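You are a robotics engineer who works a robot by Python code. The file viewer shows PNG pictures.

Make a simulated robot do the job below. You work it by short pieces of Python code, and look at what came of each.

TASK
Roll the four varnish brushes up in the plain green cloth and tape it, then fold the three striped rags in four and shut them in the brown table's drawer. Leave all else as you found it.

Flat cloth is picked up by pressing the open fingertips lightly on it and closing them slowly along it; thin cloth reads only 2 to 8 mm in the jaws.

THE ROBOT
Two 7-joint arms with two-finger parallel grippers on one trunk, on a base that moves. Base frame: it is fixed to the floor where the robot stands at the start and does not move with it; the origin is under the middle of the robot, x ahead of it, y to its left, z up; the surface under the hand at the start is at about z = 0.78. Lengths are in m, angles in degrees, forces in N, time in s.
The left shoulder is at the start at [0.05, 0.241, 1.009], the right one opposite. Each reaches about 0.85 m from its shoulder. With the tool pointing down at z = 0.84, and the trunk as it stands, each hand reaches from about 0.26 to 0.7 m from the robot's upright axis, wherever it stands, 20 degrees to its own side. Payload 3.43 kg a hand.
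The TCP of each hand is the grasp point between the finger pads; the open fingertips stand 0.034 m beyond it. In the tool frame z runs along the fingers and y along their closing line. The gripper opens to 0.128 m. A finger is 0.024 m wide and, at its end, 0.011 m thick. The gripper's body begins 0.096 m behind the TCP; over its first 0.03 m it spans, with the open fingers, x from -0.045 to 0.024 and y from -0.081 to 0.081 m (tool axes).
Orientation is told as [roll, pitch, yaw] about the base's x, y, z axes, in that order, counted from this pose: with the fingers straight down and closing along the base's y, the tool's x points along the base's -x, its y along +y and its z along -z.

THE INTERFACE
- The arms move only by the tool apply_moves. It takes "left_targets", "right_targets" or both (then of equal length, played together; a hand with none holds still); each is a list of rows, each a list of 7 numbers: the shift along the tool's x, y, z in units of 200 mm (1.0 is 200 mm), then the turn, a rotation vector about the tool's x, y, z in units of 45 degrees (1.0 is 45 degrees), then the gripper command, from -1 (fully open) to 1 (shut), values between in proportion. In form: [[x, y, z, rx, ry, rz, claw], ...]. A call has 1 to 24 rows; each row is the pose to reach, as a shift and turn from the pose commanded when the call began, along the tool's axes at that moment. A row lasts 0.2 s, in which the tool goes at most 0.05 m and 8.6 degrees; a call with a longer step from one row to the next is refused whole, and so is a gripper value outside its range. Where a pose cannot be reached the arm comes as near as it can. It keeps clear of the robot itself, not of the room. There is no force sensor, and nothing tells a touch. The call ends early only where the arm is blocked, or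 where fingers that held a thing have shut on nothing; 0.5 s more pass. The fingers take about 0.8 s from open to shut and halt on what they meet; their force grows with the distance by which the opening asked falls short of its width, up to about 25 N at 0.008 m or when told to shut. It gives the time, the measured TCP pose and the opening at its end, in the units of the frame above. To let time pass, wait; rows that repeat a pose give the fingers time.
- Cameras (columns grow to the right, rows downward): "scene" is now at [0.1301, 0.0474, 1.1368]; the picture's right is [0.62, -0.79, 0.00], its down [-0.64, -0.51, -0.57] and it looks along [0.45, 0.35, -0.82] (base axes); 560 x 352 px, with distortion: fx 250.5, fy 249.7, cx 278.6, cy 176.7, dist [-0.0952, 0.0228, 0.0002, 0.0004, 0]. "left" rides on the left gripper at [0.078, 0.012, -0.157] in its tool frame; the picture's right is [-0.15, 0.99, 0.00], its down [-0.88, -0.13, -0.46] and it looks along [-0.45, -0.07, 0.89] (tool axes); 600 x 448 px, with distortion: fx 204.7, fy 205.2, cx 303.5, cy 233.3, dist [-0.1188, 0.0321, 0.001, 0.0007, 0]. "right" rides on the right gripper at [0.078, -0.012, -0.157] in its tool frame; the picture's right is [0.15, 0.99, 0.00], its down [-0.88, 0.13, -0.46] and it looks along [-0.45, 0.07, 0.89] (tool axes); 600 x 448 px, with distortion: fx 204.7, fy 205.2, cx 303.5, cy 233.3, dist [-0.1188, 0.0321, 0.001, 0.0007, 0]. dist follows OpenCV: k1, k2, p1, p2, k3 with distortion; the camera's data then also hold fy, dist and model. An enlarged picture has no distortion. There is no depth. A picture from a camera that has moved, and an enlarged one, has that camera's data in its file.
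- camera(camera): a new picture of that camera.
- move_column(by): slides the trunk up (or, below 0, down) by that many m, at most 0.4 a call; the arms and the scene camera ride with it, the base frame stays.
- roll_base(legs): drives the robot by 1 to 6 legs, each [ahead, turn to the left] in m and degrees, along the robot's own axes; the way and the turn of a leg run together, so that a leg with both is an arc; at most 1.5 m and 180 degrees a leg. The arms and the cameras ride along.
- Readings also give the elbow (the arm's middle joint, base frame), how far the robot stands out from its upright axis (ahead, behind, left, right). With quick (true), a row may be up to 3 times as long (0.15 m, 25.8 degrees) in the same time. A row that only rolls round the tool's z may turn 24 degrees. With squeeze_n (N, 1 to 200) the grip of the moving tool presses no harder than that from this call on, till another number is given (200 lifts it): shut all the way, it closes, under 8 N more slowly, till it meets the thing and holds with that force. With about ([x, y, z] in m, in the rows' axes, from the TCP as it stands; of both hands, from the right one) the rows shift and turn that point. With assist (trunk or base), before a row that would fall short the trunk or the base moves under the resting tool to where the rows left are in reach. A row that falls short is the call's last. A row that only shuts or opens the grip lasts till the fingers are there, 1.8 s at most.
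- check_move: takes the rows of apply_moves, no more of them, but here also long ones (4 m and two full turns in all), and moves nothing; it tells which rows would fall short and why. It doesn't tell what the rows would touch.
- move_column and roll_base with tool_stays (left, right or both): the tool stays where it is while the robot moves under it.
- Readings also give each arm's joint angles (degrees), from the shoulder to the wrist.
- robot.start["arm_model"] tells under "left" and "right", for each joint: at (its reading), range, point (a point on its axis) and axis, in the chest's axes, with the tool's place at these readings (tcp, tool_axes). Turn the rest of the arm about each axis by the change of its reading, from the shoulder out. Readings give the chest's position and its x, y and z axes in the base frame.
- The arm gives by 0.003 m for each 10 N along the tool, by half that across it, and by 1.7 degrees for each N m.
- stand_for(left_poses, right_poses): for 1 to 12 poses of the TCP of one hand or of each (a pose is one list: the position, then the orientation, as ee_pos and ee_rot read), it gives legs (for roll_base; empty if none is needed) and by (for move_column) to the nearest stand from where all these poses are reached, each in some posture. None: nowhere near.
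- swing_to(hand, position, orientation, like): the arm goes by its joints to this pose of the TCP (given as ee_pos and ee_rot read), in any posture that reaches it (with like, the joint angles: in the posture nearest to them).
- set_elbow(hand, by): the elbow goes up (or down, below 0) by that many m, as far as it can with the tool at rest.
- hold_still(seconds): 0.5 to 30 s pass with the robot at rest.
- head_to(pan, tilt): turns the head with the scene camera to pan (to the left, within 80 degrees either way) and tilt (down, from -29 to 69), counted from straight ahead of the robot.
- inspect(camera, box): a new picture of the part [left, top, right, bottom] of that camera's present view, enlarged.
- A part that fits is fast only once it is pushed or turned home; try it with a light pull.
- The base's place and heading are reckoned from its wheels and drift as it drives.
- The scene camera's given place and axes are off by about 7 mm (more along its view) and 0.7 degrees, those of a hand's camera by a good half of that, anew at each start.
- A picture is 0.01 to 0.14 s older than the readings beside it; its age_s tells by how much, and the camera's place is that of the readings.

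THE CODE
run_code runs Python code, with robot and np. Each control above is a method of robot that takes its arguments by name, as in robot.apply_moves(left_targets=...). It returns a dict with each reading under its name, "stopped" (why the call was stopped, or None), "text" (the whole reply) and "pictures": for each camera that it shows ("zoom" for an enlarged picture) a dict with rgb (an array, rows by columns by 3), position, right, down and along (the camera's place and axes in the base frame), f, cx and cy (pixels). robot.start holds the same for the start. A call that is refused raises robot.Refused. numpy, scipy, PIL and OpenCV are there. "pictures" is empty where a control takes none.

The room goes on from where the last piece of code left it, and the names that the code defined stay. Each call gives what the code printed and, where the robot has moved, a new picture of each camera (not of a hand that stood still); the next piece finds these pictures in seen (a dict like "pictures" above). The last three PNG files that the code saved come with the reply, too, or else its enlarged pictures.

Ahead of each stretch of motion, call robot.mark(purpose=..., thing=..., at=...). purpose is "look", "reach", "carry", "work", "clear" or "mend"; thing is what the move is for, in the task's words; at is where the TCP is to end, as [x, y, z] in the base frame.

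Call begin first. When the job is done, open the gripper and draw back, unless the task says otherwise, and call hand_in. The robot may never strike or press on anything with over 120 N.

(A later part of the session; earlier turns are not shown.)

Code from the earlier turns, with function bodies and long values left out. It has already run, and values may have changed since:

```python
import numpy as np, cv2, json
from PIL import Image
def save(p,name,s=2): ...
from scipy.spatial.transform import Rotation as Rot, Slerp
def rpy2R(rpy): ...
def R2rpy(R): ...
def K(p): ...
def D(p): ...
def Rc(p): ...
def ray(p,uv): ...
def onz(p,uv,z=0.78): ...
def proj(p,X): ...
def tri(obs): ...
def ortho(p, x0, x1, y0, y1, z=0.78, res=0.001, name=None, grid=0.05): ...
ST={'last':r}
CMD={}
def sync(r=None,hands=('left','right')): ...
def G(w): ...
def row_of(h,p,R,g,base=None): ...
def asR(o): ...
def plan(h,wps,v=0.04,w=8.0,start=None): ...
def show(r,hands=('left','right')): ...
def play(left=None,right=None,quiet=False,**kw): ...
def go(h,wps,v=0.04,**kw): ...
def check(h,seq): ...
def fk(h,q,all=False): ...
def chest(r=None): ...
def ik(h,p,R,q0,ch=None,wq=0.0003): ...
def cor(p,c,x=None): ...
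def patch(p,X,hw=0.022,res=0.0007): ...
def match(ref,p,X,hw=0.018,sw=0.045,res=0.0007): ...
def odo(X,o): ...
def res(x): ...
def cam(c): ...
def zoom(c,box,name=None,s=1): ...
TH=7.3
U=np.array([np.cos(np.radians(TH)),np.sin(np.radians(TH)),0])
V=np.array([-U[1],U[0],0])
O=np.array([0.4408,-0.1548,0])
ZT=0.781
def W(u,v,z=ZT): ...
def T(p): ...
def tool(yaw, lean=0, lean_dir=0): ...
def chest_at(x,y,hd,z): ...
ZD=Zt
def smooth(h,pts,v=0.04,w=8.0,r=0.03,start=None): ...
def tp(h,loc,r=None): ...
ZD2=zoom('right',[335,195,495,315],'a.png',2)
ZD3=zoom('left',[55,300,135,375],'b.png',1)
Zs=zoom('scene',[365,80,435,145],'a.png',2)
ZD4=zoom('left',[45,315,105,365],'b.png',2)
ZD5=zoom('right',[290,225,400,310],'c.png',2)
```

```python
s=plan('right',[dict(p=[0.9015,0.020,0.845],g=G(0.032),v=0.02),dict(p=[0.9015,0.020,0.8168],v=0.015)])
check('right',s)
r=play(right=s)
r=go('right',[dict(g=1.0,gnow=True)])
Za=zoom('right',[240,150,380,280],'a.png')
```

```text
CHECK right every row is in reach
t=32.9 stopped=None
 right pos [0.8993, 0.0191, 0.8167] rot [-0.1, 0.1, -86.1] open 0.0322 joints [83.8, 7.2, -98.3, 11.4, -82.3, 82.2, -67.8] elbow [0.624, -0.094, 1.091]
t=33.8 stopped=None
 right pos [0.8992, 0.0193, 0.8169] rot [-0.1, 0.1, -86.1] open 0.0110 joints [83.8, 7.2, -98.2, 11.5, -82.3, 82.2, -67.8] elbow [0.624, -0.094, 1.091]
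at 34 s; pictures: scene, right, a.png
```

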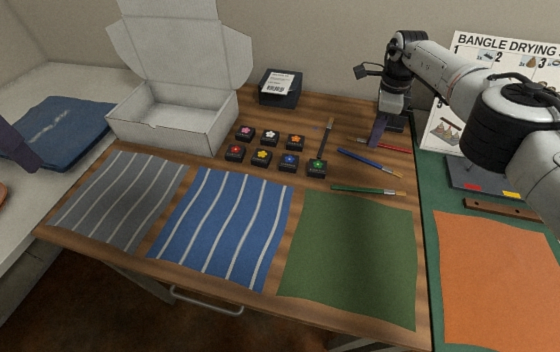

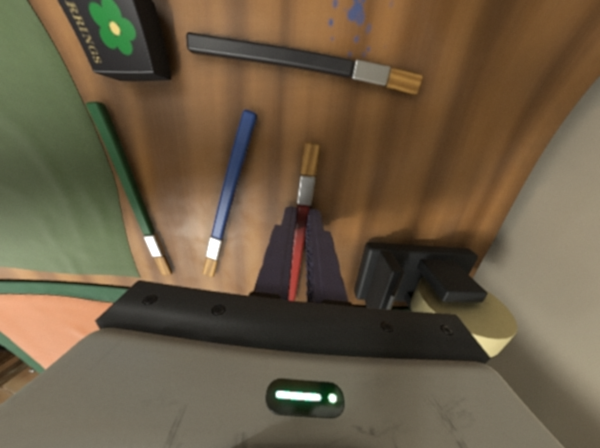

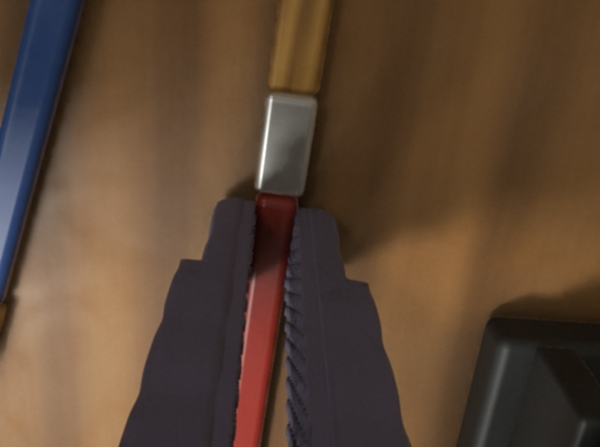

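```python
def ease(n,a=True,b=True):
    t=np.arange(1,n+1)/n
    if a and b: return 0.45*t+0.55*(3*t**2-2*t**3)
    if b: return 0.45*t+0.55*(1-(1-t)**2)
    if a: return 0.45*t+0.55*t**2
    return t
def bez(h,ctrl,o=None,g=None,v=0.042,w=8.0,start=None,orng=(0.0,1.0),grng=(0.0,1.0),n=None,a=True,b=True):
    p0,Ra,g0=start or CMD[h]; Rb=Ra if o is None else asR(o); g1=g0 if g is None else g
    C=np.array([p0]+[np.array(c,float) for c in ctrl]); tt=np.linspace(0,1,400)
    from math import comb
    m=len(C)-1; B=np.stack([comb(m,i)*tt**i*(1-tt)**(m-i) for i in range(m+1)],1)@C
    L=np.r_[0,np.cumsum(np.linalg.norm(np.diff(B,axis=0),axis=1))]; L=L+tt*1e-9
    rv=Rot.from_matrix(Ra.T@Rb).as_rotvec()
    k=n or 1
    while True:
        e=ease(k,a,b); P=np.stack([np.interp(e*L[-1],L,B[:,i]) for i in range(3)],1)
        fo=np.clip((e-orng[0])/(orng[1]-orng[0]),0,1); fg=np.clip((e-grng[0])/(grng[1]-grng[0]),0,1)
        if np.max(np.linalg.norm(np.diff(np.vstack([p0,P]),axis=0),axis=1))<=v and np.max(np.diff(np.r_[0,fo]))*np.degrees(np.linalg.norm(rv))<=w: break
        k+=1
    return [(P[i],Ra@Rot.from_rotvec(rv*fo[i]).as_matrix(),g0+(g1-g0)*fg[i]) for i in range(k)]
Z=np.array([0,0,1.])
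def hop(h,p1,up0=0.05,up1=0.05,**kw):
    p0=(kw.get('start') or CMD[h])[0]; p1=np.array(p1,float)
    return bez(h,[p0+Z*up0,p1+Z*up1,p1],**kw)
robot.mark(purpose="carry",thing="red varnish brush",at=[0.7517,0.0275,0.8172])
s=hop('right',[0.7517,0.0275,0.8175],0.04,0.05,o=tool(-75.1),v=0.035,orng=(0.2,0.8))
s+=plan('right',[dict(g=G(0.017),n=3,gnow=True)],start=s[-1])
r=play(right=s)
robot.mark(purpose="reach",thing="red and green varnish brushes",at=[0.7429,0.0068,0.818])
s=plan('right',[dict(p=[0.7517,0.0275,0.835],v=0.02),dict(p=[0.7429,0.0068,0.838],g=G(0.052),gnow=True,n=2)])
r=play(right=s)
Pa=cam('right'); Za=zoom('right',[220,110,400,280],'a.png')
ortho(Za,0.69,0.80,-0.10,0.12,z=0.789,res=0.0003,name='b.png',grid=0.01)
```

```text
t=36.1 stopped=None
 right pos [0.7513, 0.0277, 0.8178] rot [0.3, -0.1, -75.1] open 0.0168 joints [88.8, 35.1, -101.7, 84.4, -90.0, 77.5, -33.5] elbow [0.637, -0.243, 1.118]
t=37.1 stopped=None
 right pos [0.7429, 0.0071, 0.8381] rot [0.4, 0.0, -75.1] open 0.0520 joints [91.0, 39.8, -101.0, 90.2, -89.6, 79.4, -32.6] elbow [0.632, -0.268, 1.128]
at 37 s; pictures: scene, right, a.png, b.png
```

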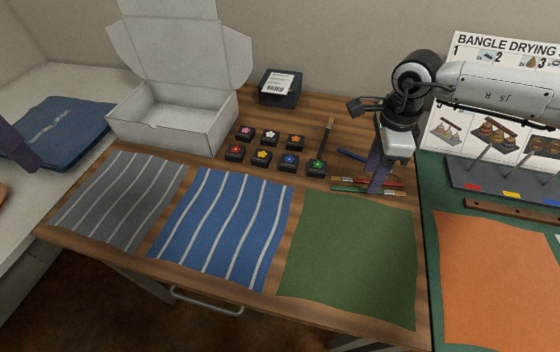

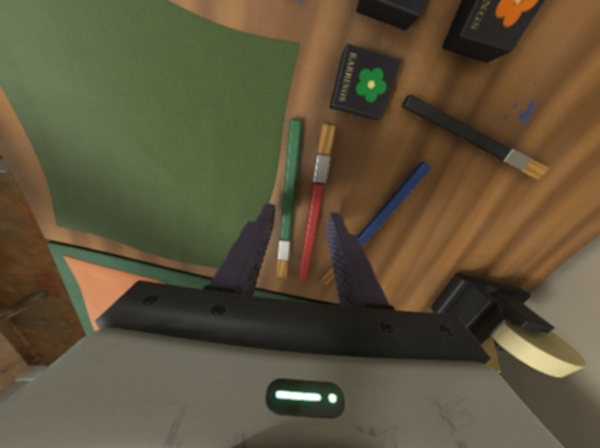

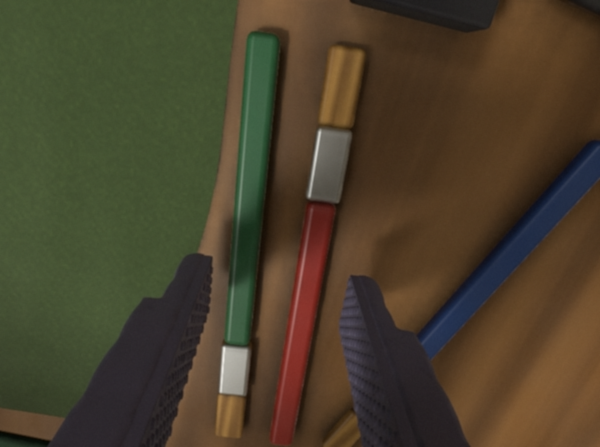

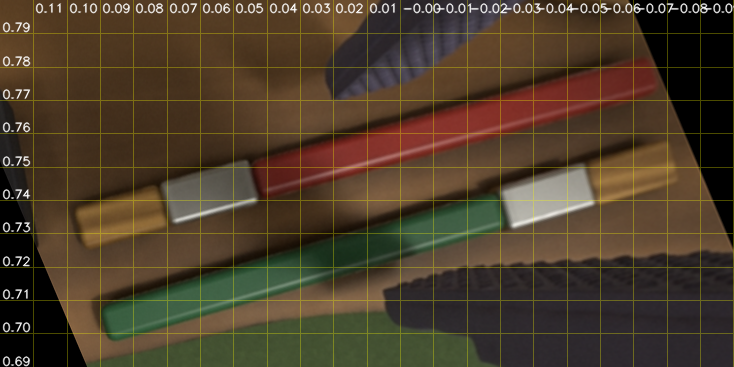

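```python
def warp(p,P):
    sh=P.shape[:2]; c=(P.reshape(-1,3)-np.array(p['position']))@Rc(p).T
    zc=np.maximum(c[:,2],1e-6); a=c[:,0]/zc; b=c[:,1]/zc; r2=a*a+b*b; d=D(p)
    rad=1+d[0]*r2+d[1]*r2**2+d[4]*r2**3
    u=(a*rad+2*d[2]*a*b+d[3]*(r2+2*a*a))*p['f']+p['cx']; v=(b*rad+d[2]*(r2+2*b*b)+2*d[3]*a*b)*p.get('fy',p['f'])+p['cy']
    u[c[:,2]<=0.01]=-10
    return cv2.remap(np.ascontiguousarray(p['rgb']),np.clip(u,-1e4,1e4).reshape(sh).astype(np.float32),np.clip(v,-1e4,1e4).reshape(sh).astype(np.float32),cv2.INTER_CUBIC)
def oT(p,u0,u1,v0,v1,z=None,res=0.0005,name=None,grid=0.02,gain=1.3):
    z=ZT+0.001 if z is None else z
    us=np.arange(u1,u0,-res); vs=np.arange(v1,v0,-res); A,B=np.meshgrid(us,vs,indexing='ij')
    P=O+A[...,None]*U+B[...,None]*V+np.array([0,0,z]); im=warp(p,P)
    im=np.clip(im*gain,0,255).astype(np.uint8)
    if grid:
        ov=im.copy()
        gu=np.arange(np.ceil(u0/grid)*grid,u1,grid); gv=np.arange(np.ceil(v0/grid)*grid,v1,grid)
        for x in gu: r_=int(round((u1-x)/res)); cv2.line(ov,(0,r_),(im.shape[1],r_),(255,255,0),1)
        for y in gv: c_=int(round((v1-y)/res)); cv2.line(ov,(c_,0),(c_,im.shape[0]),(255,255,0),1)
        im=cv2.addWeighted(ov,0.25,im,0.75,0)
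        for x in gu: cv2.putText(im,'%d'%round(x*1000),(2,int(round((u1-x)/res))-2),0,0.38,(255,255,255),1,cv2.LINE_AA)
        for y in gv: cv2.putText(im,'%d'%round(y*1000),(int(round((v1-y)/res))+2,11),0,0.38,(255,255,255),1,cv2.LINE_AA)
    if name: Image.fromarray(im).save(name)
    return im
oT(Pa,-0.03,0.36,-0.03,0.33,name='a.png')
oT(cam('scene'),-0.03,0.36,-0.03,0.33,name='b.png')
r=go('right',[dict(p=[0.7420,0.0065,0.8178],g=G(0.048),v=0.012),dict(g=G(0.02),n=3),dict(g=1.0)])
Za=zoom('right',[220,90,400,280],'c.png')
```

```text
t=48.8 stopped=None
 right pos [0.7419, 0.007, 0.8177] rot [0.0, -0.1, -75.1] open 0.0239 joints [88.9, 39.2, -101.7, 89.2, -90.8, 77.6, -32.8] elbow [0.633, -0.265, 1.119]
at 50 s; pictures: scene, right, a.png, b.png, c.png
```

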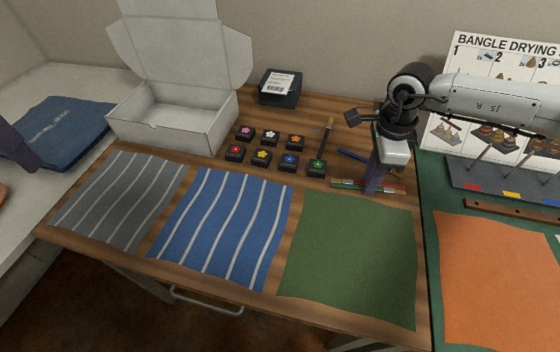

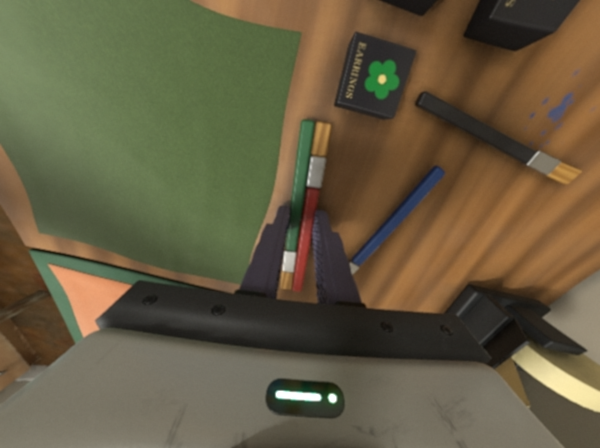

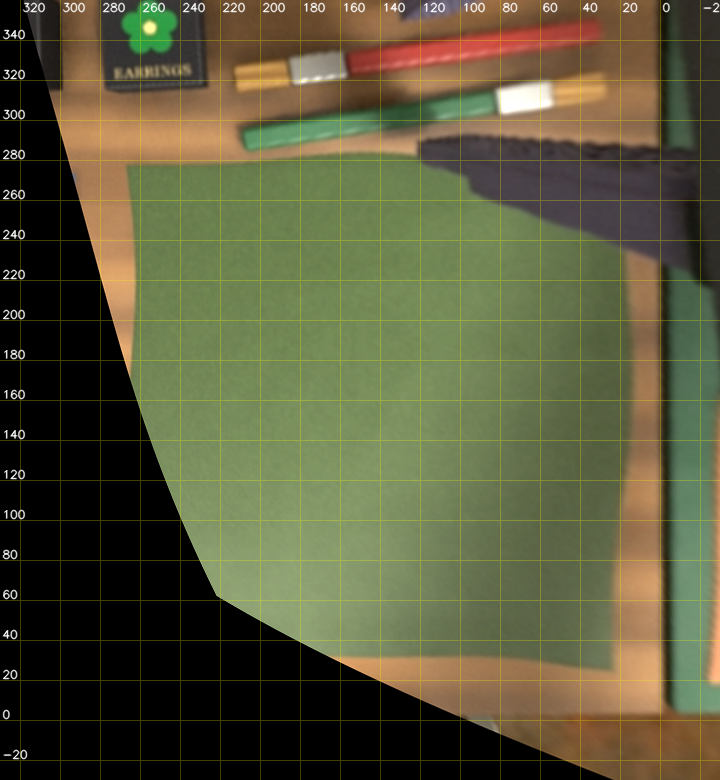

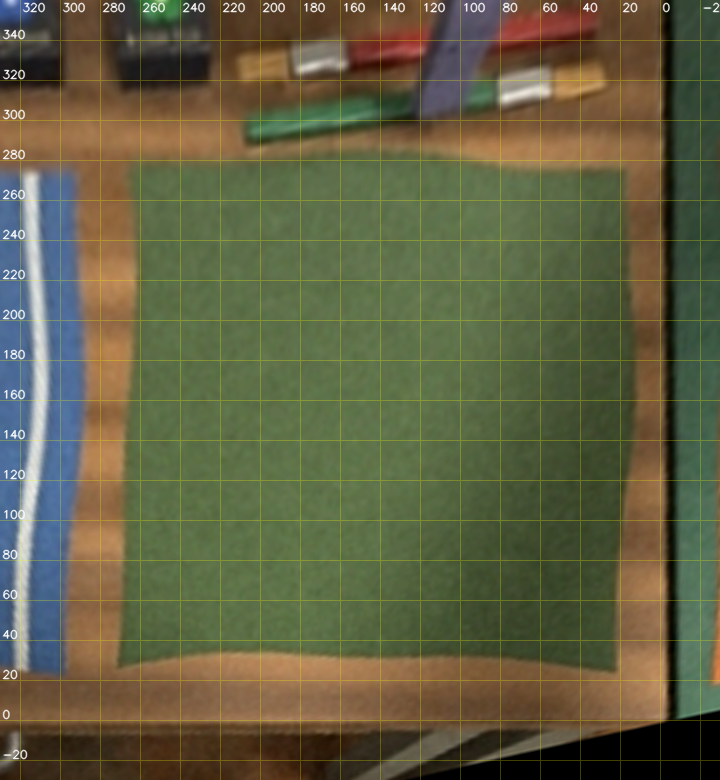

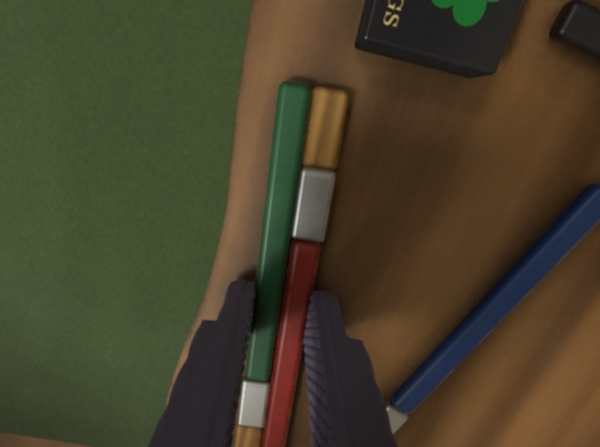

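```python
YW=TH-90
pb=W(0.099,0.144,0.8196)
robot.mark(purpose="carry",thing="red and green varnish brushes",at=list(pb))
s=hop('right',pb,0.05,0.06,o=tool(YW),v=0.04,orng=(0.2,0.8))
s+=plan('right',[dict(g=G(0.034),n=3,gnow=True)],start=s[-1])
s2=hop('right',[0.868,0.148,0.86],0.10,0.04,o=tool(-177,17,3),g=G(0.034),start=s[-1],orng=(0.15,0.95))
check('right',s); check('right',s2+[(np.array([0.865,0.148,0.819]),s2[-1][1],0)])
r=play(right=s)
Pa=cam('right'); Za=zoom('right',[220,90,400,300],'a.png')
```

```text
CHECK right every row is in reach
CHECK right every row is in reach
t=54.1 stopped=None
 right pos [0.5203, 0.0005, 0.8201] rot [0.0, 0.0, -82.7] open 0.0340 joints [90.0, 40.3, -106.5, 133.2, -101.5, 78.0, 18.8] elbow [0.631, -0.271, 1.122]
at 54 s; pictures: scene, right, a.png
```

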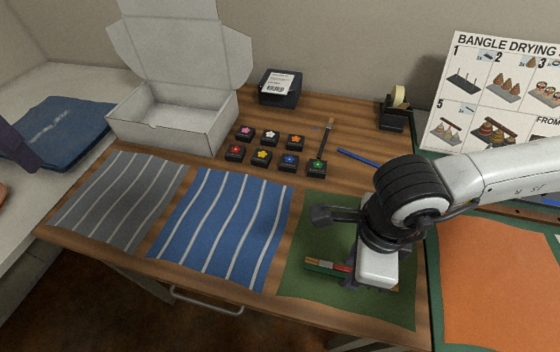

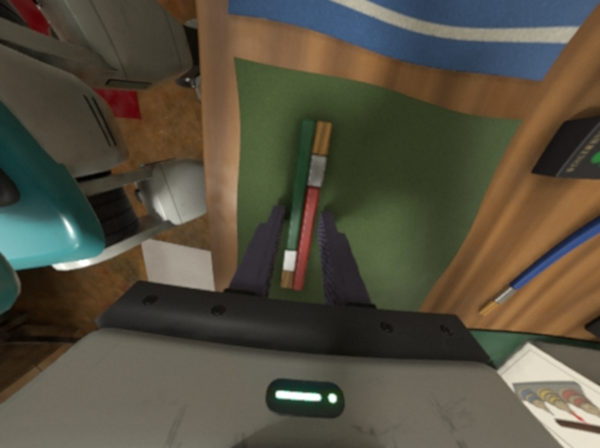

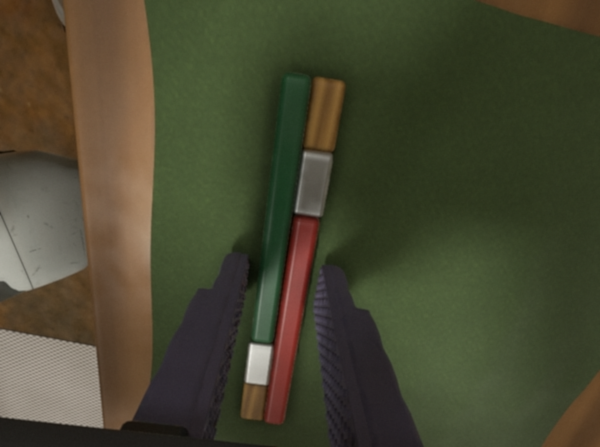

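```python
Ob=tool(-176.9,17,3.1)
robot.mark(purpose="reach",thing="black varnish brush",at=[0.857,0.147,0.8187])
s=hop('right',[0.853,0.147,0.85],0.10,0.05,o=Ob,orng=(0.15,0.95))
r=play(right=s)
Pa=cam('right'); Za=zoom('right',[220,110,400,290],'a.png')
ortho(Pa,0.76,1.0,0.0,0.24,z=0.790,res=0.0003,name='b.png',grid=0.01)
```

```text
t=58.4 stopped=None
 right pos [0.8525, 0.1471, 0.8503] rot [-0.1, 17.0, -176.8] open 0.0340 joints [88.4, 10.9, -98.6, 52.2, -100.9, 73.8, 63.1] elbow [0.631, -0.113, 1.116]
at 58 s; pictures: scene, right, a.png, b.png
```

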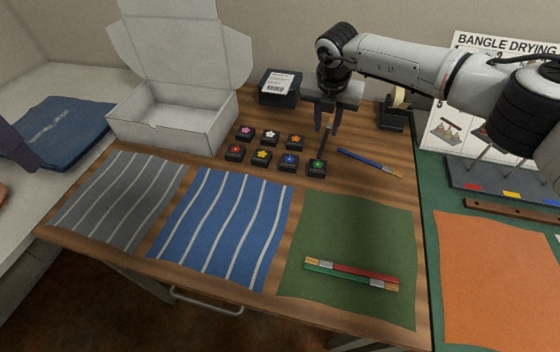

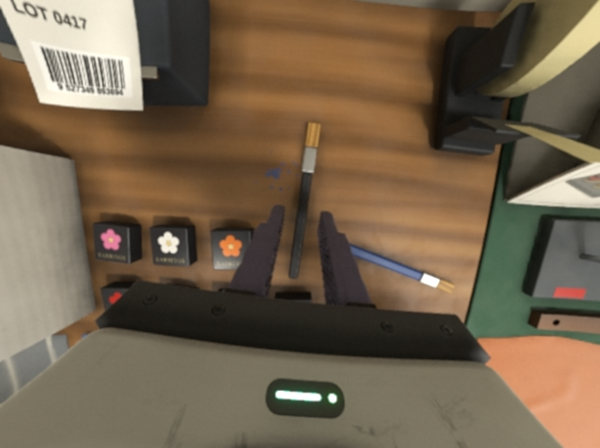

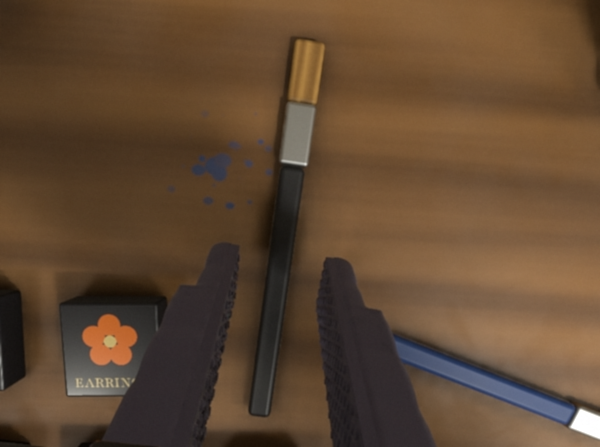

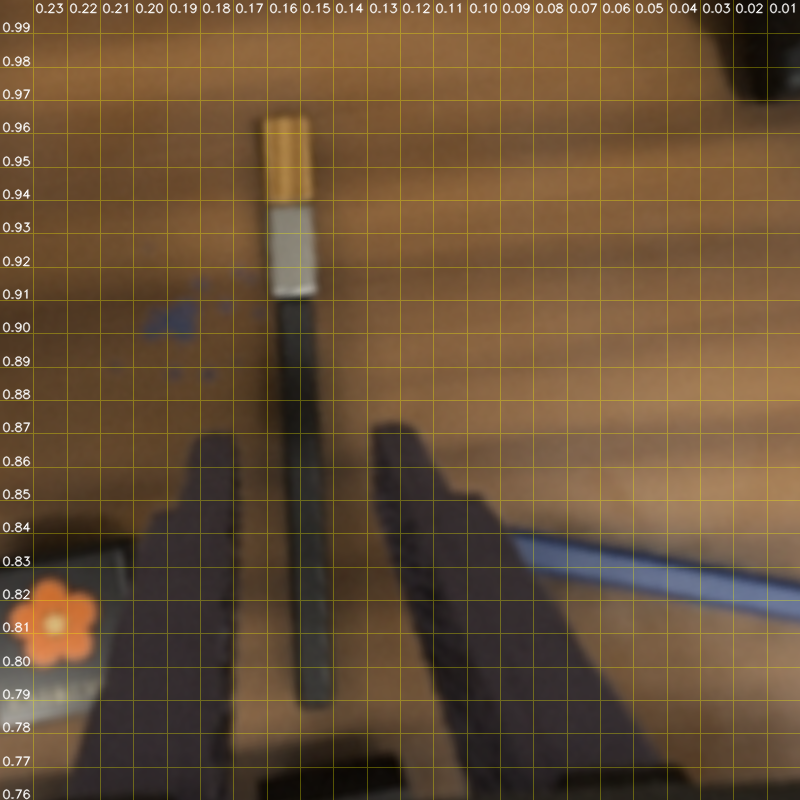

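```python
ZD6=zoom('right',[425,60,600,190],'a.png',2)
s=plan('right',[dict(p=[0.866,0.149,0.8187],v=0.014),dict(g=1.0,gnow=True)])
check('right',s)
r=play(right=s)
if 0.008<r['right_opening']<0.015:
    robot.mark(purpose="carry",thing="black varnish brush",at=[0.7928,0.0127,0.819])
    s=hop('right',[0.7928,0.0127,0.8192],0.07,0.07,o=tool(-100.8,17,79.2),v=0.03,orng=(0.2,0.85))
    s+=plan('right',[dict(g=G(0.017),n=3,gnow=True)],start=s[-1])
    r=play(right=s)
    robot.mark(purpose="reach",thing="black and blue varnish brushes",at=[0.8085,0.02,0.8178])
    s=plan('right',[dict(p=[0.7928,0.0127,0.836],v=0.02),dict(p=[0.8085,0.02,0.838],o=tool(-100.8),g=G(0.052),gnow=True,n=2)])
    r=play(right=s)
    Za=zoom('right',[220,110,400,280],'b.png')
    ortho(Za,0.76,0.86,-0.10,0.13,z=0.790,res=0.0003,name='c.png',grid=0.01)
```

```text
CHECK right every row is in reach
t=60.0 stopped=None
 right pos [0.8659, 0.1489, 0.8192] rot [-0.1, 17.0, -176.7] open 0.0108 joints [84.9, 7.6, -98.9, 43.9, -101.3, 70.4, 58.9] elbow [0.625, -0.096, 1.097]
t=64.7 stopped=None
 right pos [0.7933, 0.013, 0.8195] rot [-0.2, 17.1, -100.6] open 0.0168 joints [83.2, 46.5, -94.8, 84.8, -87.6, 63.8, -20.6] elbow [0.62, -0.303, 1.099]
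t=66.0 stopped=None
 right pos [0.8085, 0.0201, 0.8379] rot [-0.2, 0.0, -100.6] open 0.0517 joints [88.7, 31.6, -98.2, 68.8, -87.6, 81.4, -20.3] elbow [0.64, -0.224, 1.119]
at 66 s; pictures: scene, right, a.png, b.png, c.png
```

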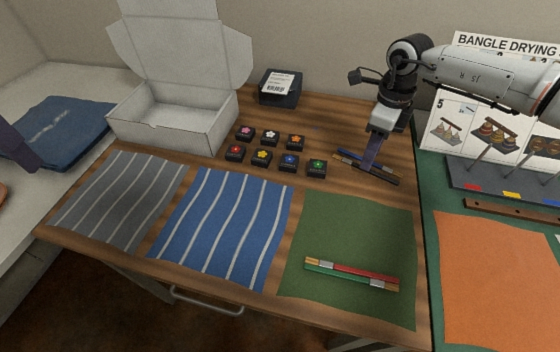

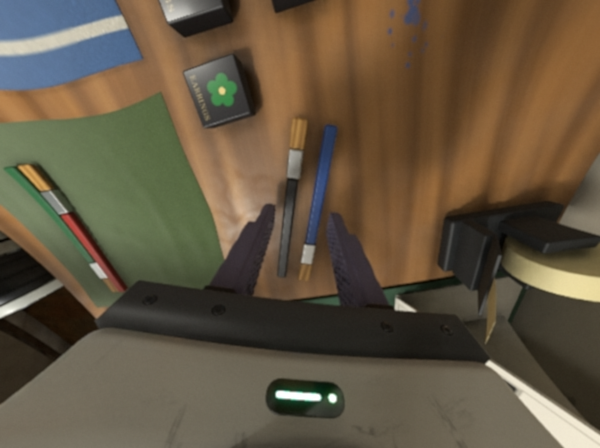

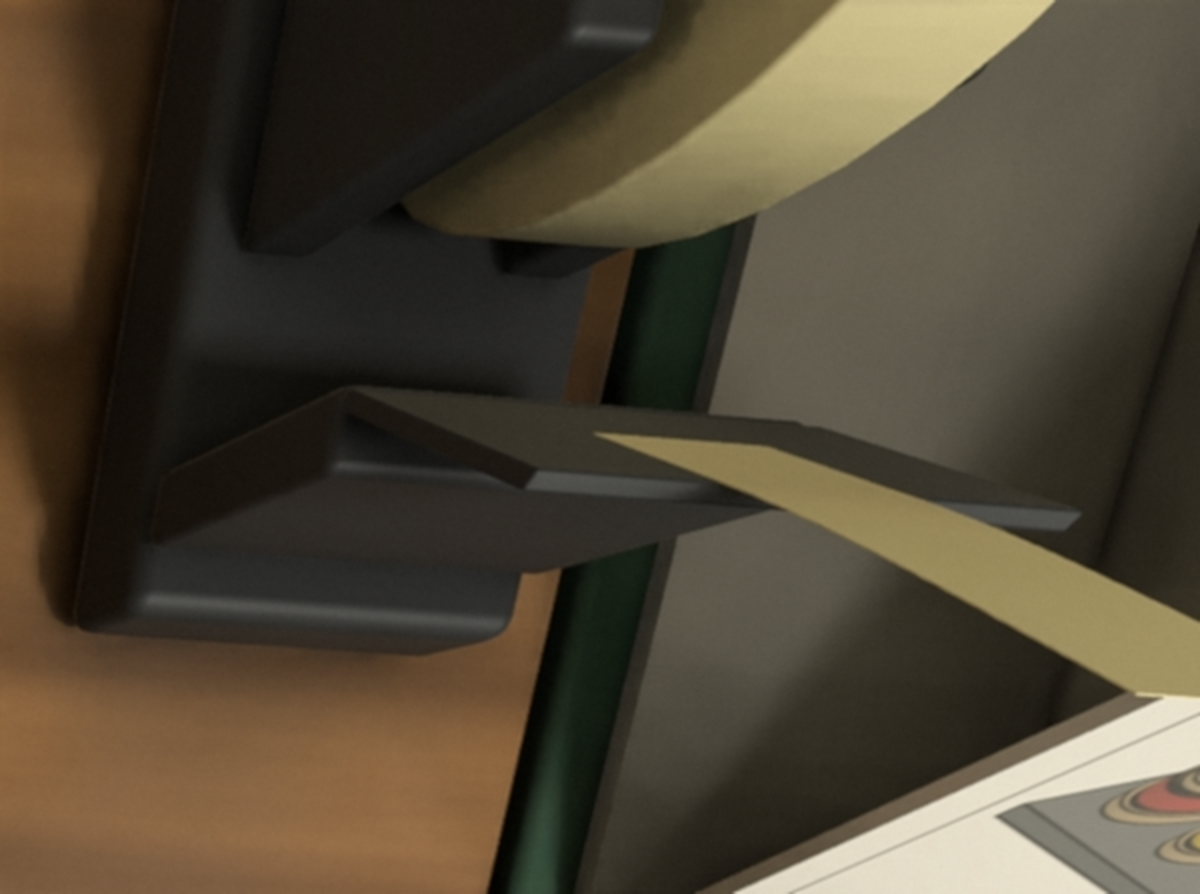

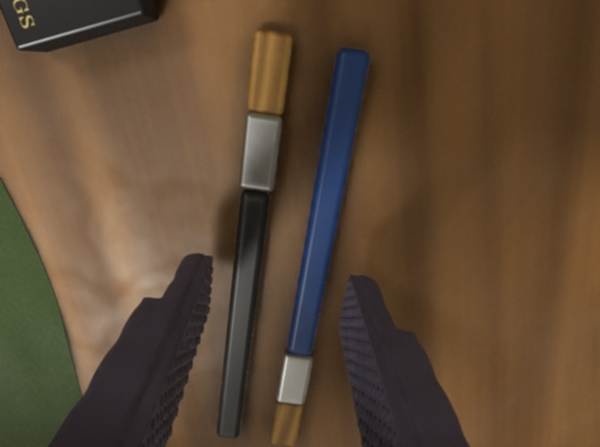

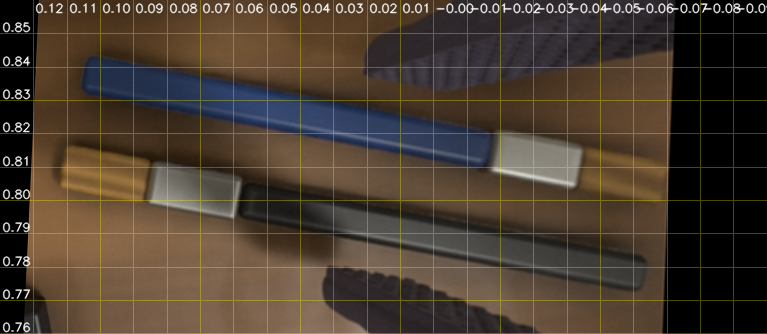

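```python
ZD7=zoom('right',[430,190,600,350])
Z1=zoom('right',[0,150,120,240],'a.png',2)
r=go('right',[dict(p=[0.8078,0.0195,0.8178],g=G(0.048),v=0.012),dict(g=G(0.02),n=3),dict(g=1.0)])
Z2=zoom('scene',[295,245,410,305],'b.png',2)
save(ZD7,'c.png',1)
```

```text
t=77.2 stopped=None
 right pos [0.808, 0.0196, 0.8175] rot [-0.2, 0.0, -100.6] open 0.0239 joints [87.2, 31.1, -100.1, 68.1, -87.7, 78.5, -20.5] elbow [0.64, -0.222, 1.113]
at 79 s; pictures: scene, right, a.png, b.png, c.png
```

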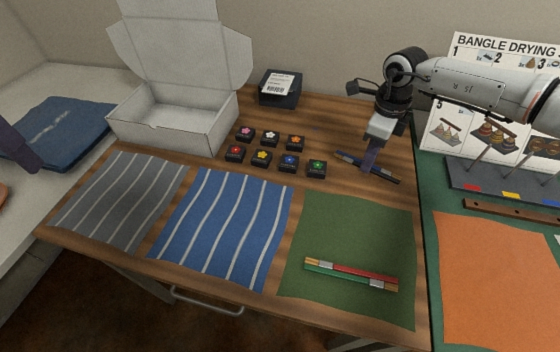

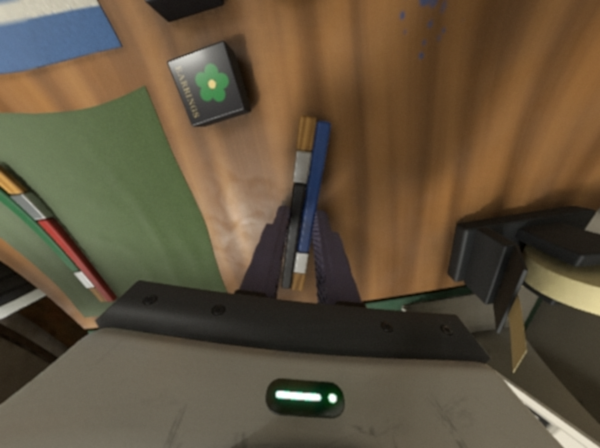

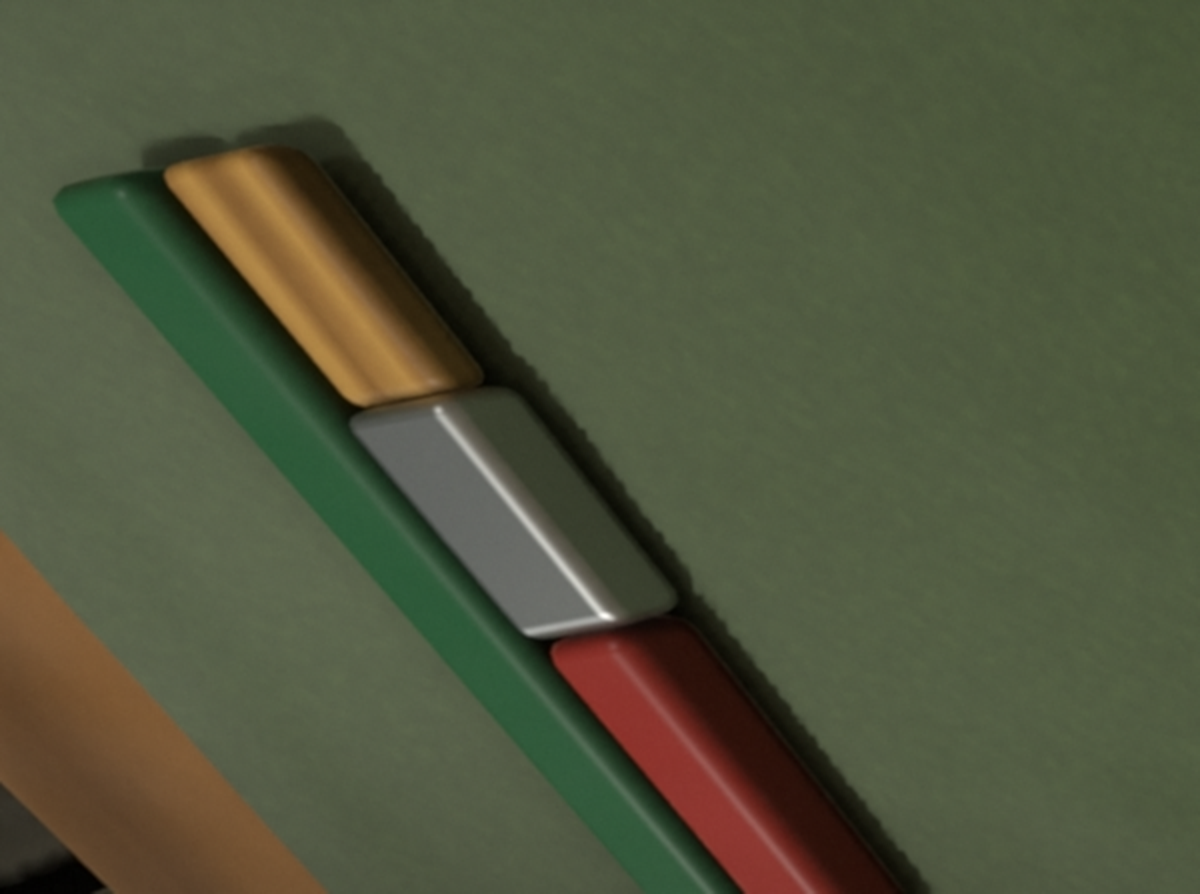

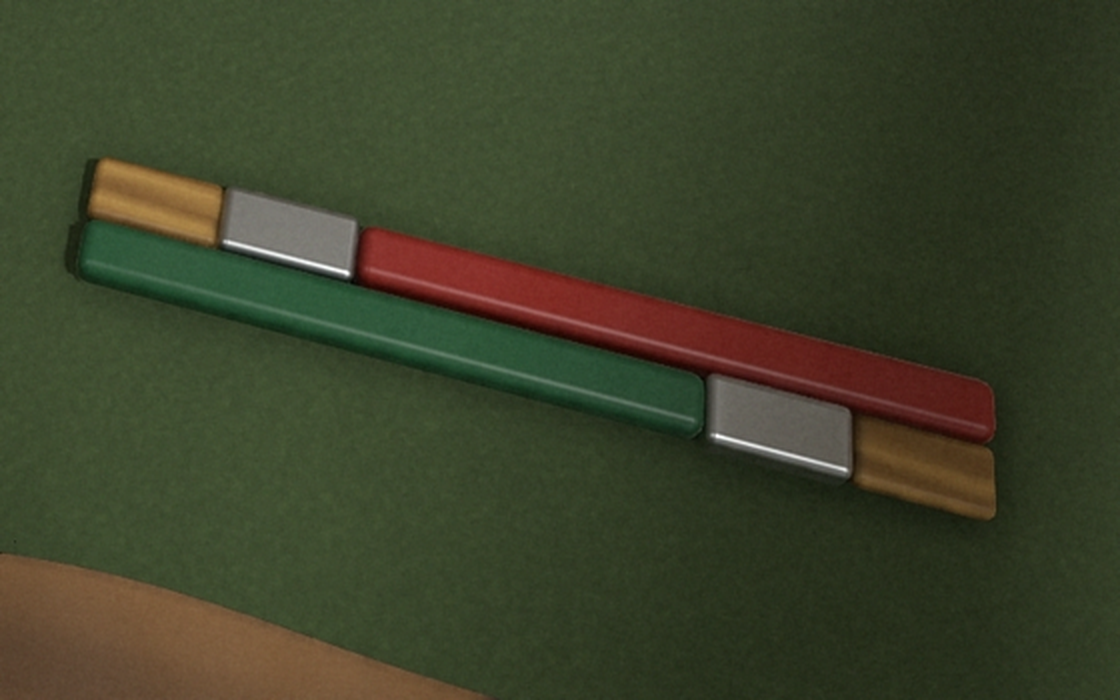

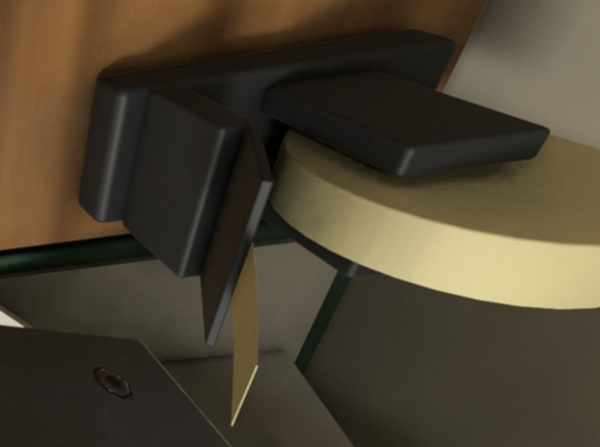

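```python
X,_=tri([(Z1,(302,308)),(Z2,(178,110))]); print('ferrule top corner',X,T(X))
pb2=W(0.099,0.144,0.8284)
robot.mark(purpose="carry",thing="black and blue varnish brushes",at=list(pb2))
s=hop('right',pb2+Z*0.006,0.06,0.07,o=tool(YW),v=0.04,orng=(0.15,0.8))
s+=plan('right',[dict(p=pb2,n=2),dict(g=G(0.036),n=3,gnow=True)],start=s[-1])
r=play(right=s)
Za=zoom('right',[220,90,400,300],'a.png')
```

```text
ferrule top corner [0.527  0.0368 0.7896] [0.1099 0.1791 0.7896]
t=83.0 stopped=None
 right pos [0.5207, 0.0009, 0.8281] rot [0.2, 0.1, -82.5] open 0.0361 joints [90.2, 40.6, -104.7, 133.7, -100.3, 79.4, 18.5] elbow [0.631, -0.273, 1.123]
at 83 s; pictures: scene, right, a.png
```

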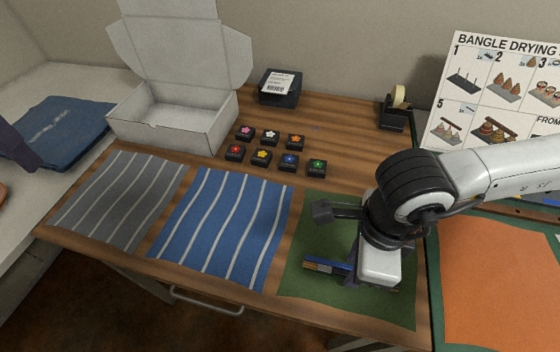

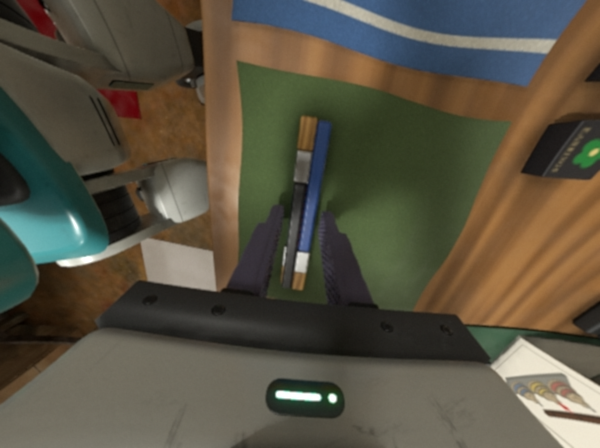

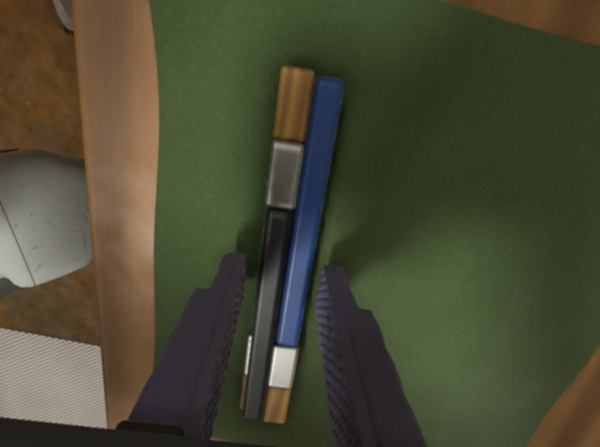

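```python
robot.mark(purpose="clear",thing="varnish brushes",at=list(W(0.099,0.144,0.87)))
r=go('right',[dict(p=W(0.099,0.144,0.87),v=0.025)],quiet=True)
robot.mark(purpose="reach",thing="green cloth's near edge",at=list(W(0.046,0.062,0.85)))
r=robot.roll_base(legs=[[-0.085,-15.2]]); ST['last']=r; sync(r); show(r); print(r['robot x, y, heading'],r['chest position'])
Ps=cam('scene'); oT(Ps,-0.03,0.42,-0.03,0.60,res=0.0006,name='a.png')
for seed in ([90,40,105,120,100,-79,-18],[90,40,105,120,100,79,-18],[90,40,105,120,-80,79,-18]):
    q,e,a=ik('left',W(0.046,0.226,0.88),tool(YW),seed); print(q.round(),round(e,4),round(a,1),fk('left',q,True)[2][3])
```

```text
t=85.5 stopped=None
 left pos [0.4266, 0.4605, 1.0439] rot [0.1, -0.1, 7.2] open 0.1281 joints [-5.2, 117.9, 13.7, 105.8, 118.6, -89.2, 20.4] elbow [0.13, 0.511, 1.274]
 right pos [0.4242, -0.1033, 0.8698] rot [0.1, 0.1, -97.2] open 0.0361 joints [94.7, 41.6, -99.7, 135.0, -92.2, 82.8, 17.7] elbow [0.458, -0.4, 1.144]
[0.1125, -0.0071, 7.3] [0.112, -0.008, 1.1271]
[169. 146. 146. 143.  17. -73. -39.] 0.1223 39.0 [ 0.0161  0.4053 -0.2616]
[122. -22. 146. 107.  74.  82.  27.] 0.1387 38.3 [0.3073 0.1352 0.1384]
[122. -22. 146. 106.  74.  82.  27.] 0.1387 38.3 [0.3073 0.1352 0.1384]
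at 86 s; pictures: scene, right, left, a.png
```

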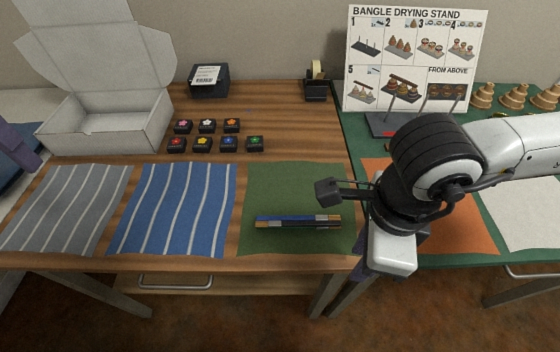

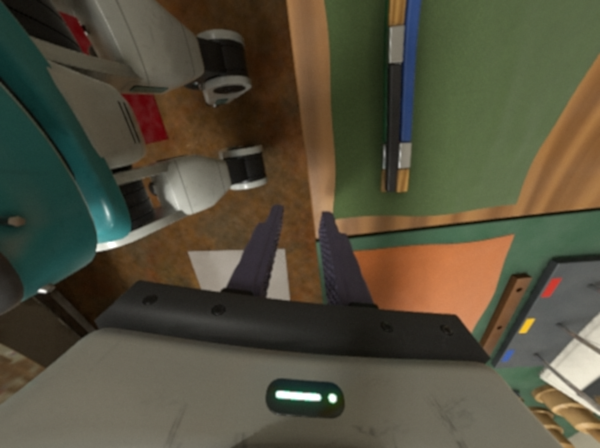

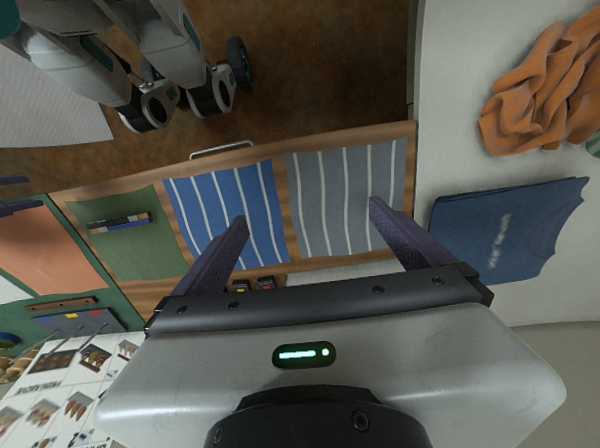

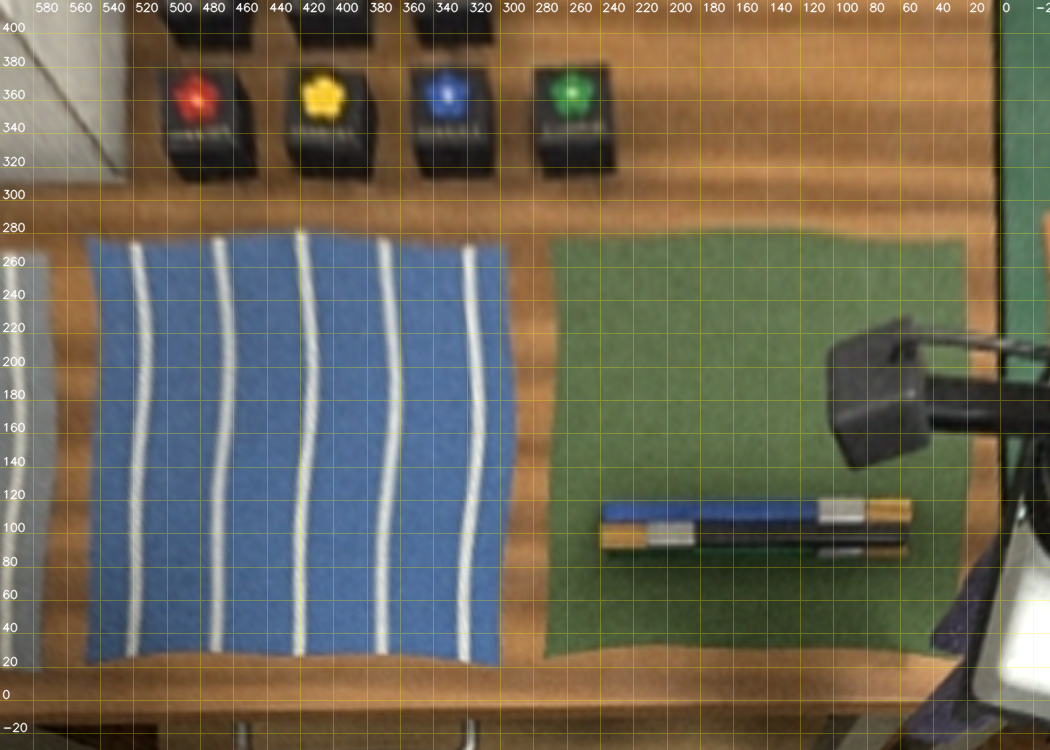

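```python
import itertools
sol=[]
for s3,s5,s6,q7 in itertools.product((1,-1),(1,-1),(1,-1),(-100,0,100)):
    q,e,a=ik('left',W(0.046,0.226,0.88),tool(YW),[90,30,95*s3,110,90*s5,85*s6,q7])
    if e<1e-3 and not any(np.abs(q-k).max()<25 for k in sol): sol.append(q); print(q.round(),fk('left',q,True)[2][3])
s=plan('left',[dict(p=W(0.046,0.226,0.88),o=tool(YW)),dict(p=W(0.046,0.226,0.813)),dict(p=W(0.26,0.24,0.813)),dict(p=W(0.1,0.24,0.95))]); check('left',s)
```

```text
[ 139.   -5. -142.  114.  143.  -36.  -25.] [0.2625 0.2039 0.2236]
[ 143.  -10. -146.  114.  -24.   32.  144.] [0.2443 0.1759 0.2336]
[ 92.  22. -94. 114.  90. -86.   2.] [0.3447 0.3392 0.0085]
[ 129.    7. -131.  114.  -60.   48.  171.] [0.3003 0.2629 0.1828]
[  63.   17.  -65.  114.   72. -114.   -2.] [ 0.3236  0.3149 -0.1274]
CHECK left left hand would fall short: row 9, 10, 11, 12, 13, 14, 15, 16, 17, 18, 19, 20, 21, 22, 23, 24 (row 9: joint 1, 2 at its end (1 is at the shoulder); short by 0.008 m and 2.0 degrees; another posture of the arm reaches the last pose; with assist the robot looks for a place from which the rows are in reach)
at 86 s; pictures: scene
```

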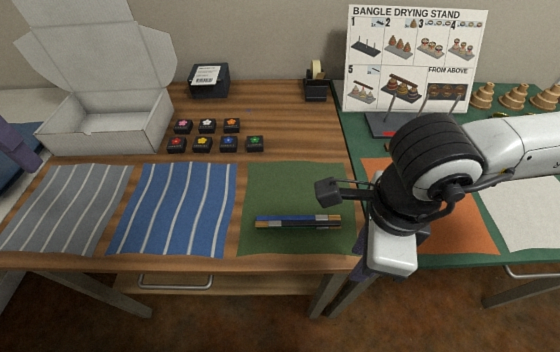

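```python
qa=np.array(ST['last']['left_joint angles']); pt=W(0.046,0.25,0.91)
qb,e,a=ik('left',pt,tool(YW),[92,22,-94,114,90,-86,2]); c,Rch=chest()
for t in np.linspace(0,1,7):
    P,R,pts=fk('left',qa+(qb-qa)*t,True); print(T(c+Rch@P),T(c+Rch@pts[3]),(Rch@R)[:,2])
robot.mark(purpose="reach",thing="green cloth's near edge",at=list(W(0.045,0.226,0.813)))
r=robot.swing_to(hand='left',position=list(pt),orientation=[0,0,YW],like=[float(x) for x in qb]); ST['last']=r; sync(r,['left']); show(r)
sl=bez('left',[W(0.045,0.226,0.88),W(0.045,0.226,0.84)],o=tool(YW),g=G(0.030),n=6)
sr=bez('right',[W(0.045,0.062,0.87),W(0.045,0.062,0.84)],o=tool(YW),g=G(0.030),n=6)
r=play(left=sl,right=sr)
Pl=cam('left'); Pr=cam('right')
a=oT(Pl,-0.01,0.14,0.13,0.30,res=0.0003,grid=0.01); b=oT(Pr,-0.01,0.14,-0.01,0.16,res=0.0003,grid=0.01)
save(np.hstack([a,b]),'a.png',1)
```

```text
[0.0645 0.6123 1.0442] [-0.2237  0.7002  1.274 ] [ 0.0032  0.0021 -1.    ]
[0.0474 0.6192 0.989 ] [-0.2503  0.7312  1.1967] [ 0.0475 -0.1877 -0.9811]
[0.0556 0.5637 0.9362] [-0.2304  0.7379  1.1178] [ 0.0496 -0.3673 -0.9288]
[0.0724 0.468  0.9105] [-0.1709  0.72    1.063 ] [-0.0077 -0.4714 -0.8819]
[0.0751 0.3645 0.9098] [-0.0914  0.6798  1.0501] [-0.0887 -0.4491 -0.8891]
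[0.0596 0.2848 0.9141] [-0.0175  0.6213  1.0829] [-0.1106 -0.2829 -0.9528]
[0.046 0.25  0.91 ] [0.0278 0.5501 1.1511] [ 0.  0. -1.]
t=89.2 stopped=None
 left pos [0.4547, 0.0988, 0.9103] rot [0.1, -0.1, -82.6] open 0.1281 joints [93.8, 26.9, -89.4, 117.2, 93.9, -90.3, 0.5] elbow [0.398, 0.395, 1.142]
 right pos [0.4239, -0.1035, 0.8703] rot [0.1, 0.1, -97.3] open 0.0361 joints [95.2, 41.6, -99.2, 135.1, -91.4, 83.2, 17.7] elbow [0.457, -0.4, 1.142]
t=90.8 stopped=None
 left pos [0.4557, 0.0755, 0.8396] rot [-0.1, 0.1, -82.7] open 0.0301 joints [85.9, 21.9, -96.1, 113.6, 83.5, -84.7, 2.4] elbow [0.411, 0.371, 1.106]
 right pos [0.4775, -0.088, 0.8394] rot [-0.3, -0.2, -82.8] open 0.0299 joints [90.9, 37.9, -102.0, 122.1, -95.3, 80.2, -5.4] elbow [0.468, -0.383, 1.13]
at 91 s; pictures: scene, right, left, a.png
```

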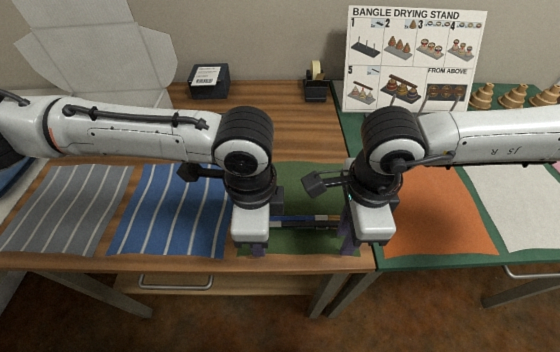

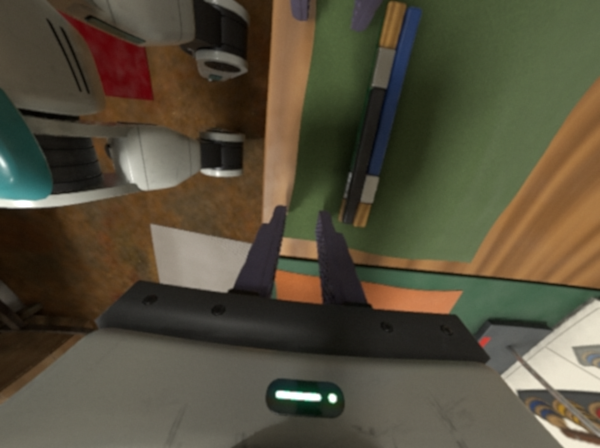

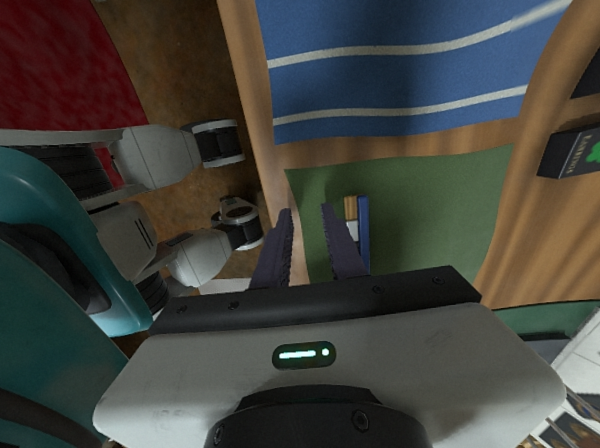

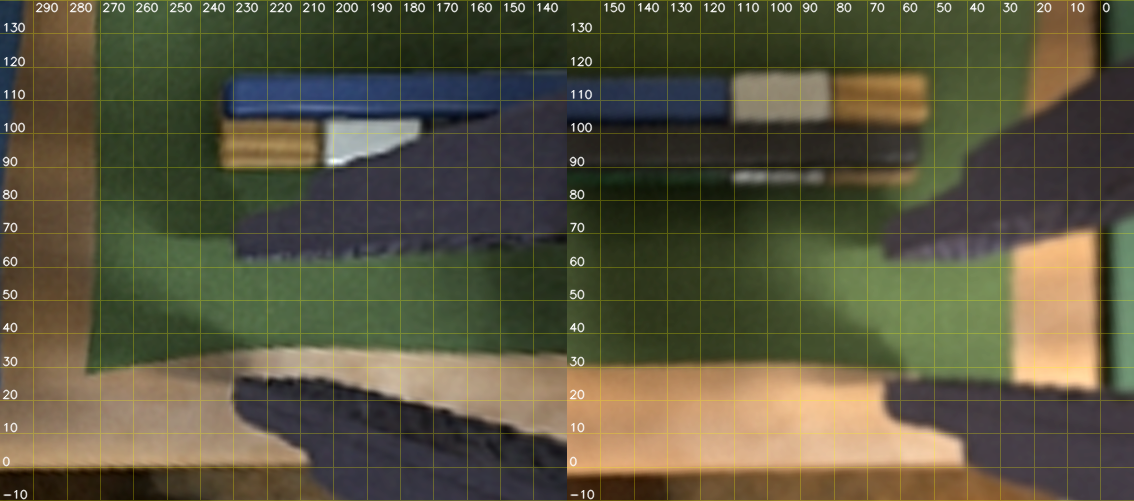

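```python
sl=plan('left',[dict(p=W(0.0505,0.226,0.820),v=0.012),dict(p=W(0.0505,0.226,0.8128),v=0.004)])
sr=plan('right',[dict(p=W(0.046,0.062,0.820),v=0.012),dict(p=W(0.046,0.062,0.8128),v=0.004)])
r=play(left=sl,right=sr)
print(T(r['left_ee_pos']),T(r['right_ee_pos']))
a=zoom('left',[250,160,380,260]); b=zoom('right',[240,160,370,260])
save(np.hstack([a['rgb'],b['rgb']]),'a.png',1)
```

```text
t=91.9 stopped=None
 left pos [0.4615, 0.0762, 0.8153] rot [0.0, 0.1, -82.7] open 0.0301 joints [83.4, 21.6, -98.1, 111.4, 80.4, -82.7, 1.0] elbow [0.41, 0.369, 1.093]
 right pos [0.4785, -0.0878, 0.8151] rot [0.0, -0.2, -82.9] open 0.0299 joints [88.0, 37.4, -103.8, 120.9, -99.1, 78.2, -5.3] elbow [0.469, -0.38, 1.116]
[0.0499 0.2265 0.8153] [0.0459 0.0617 0.8151]
at 92 s; pictures: scene, right, left, a.png
```

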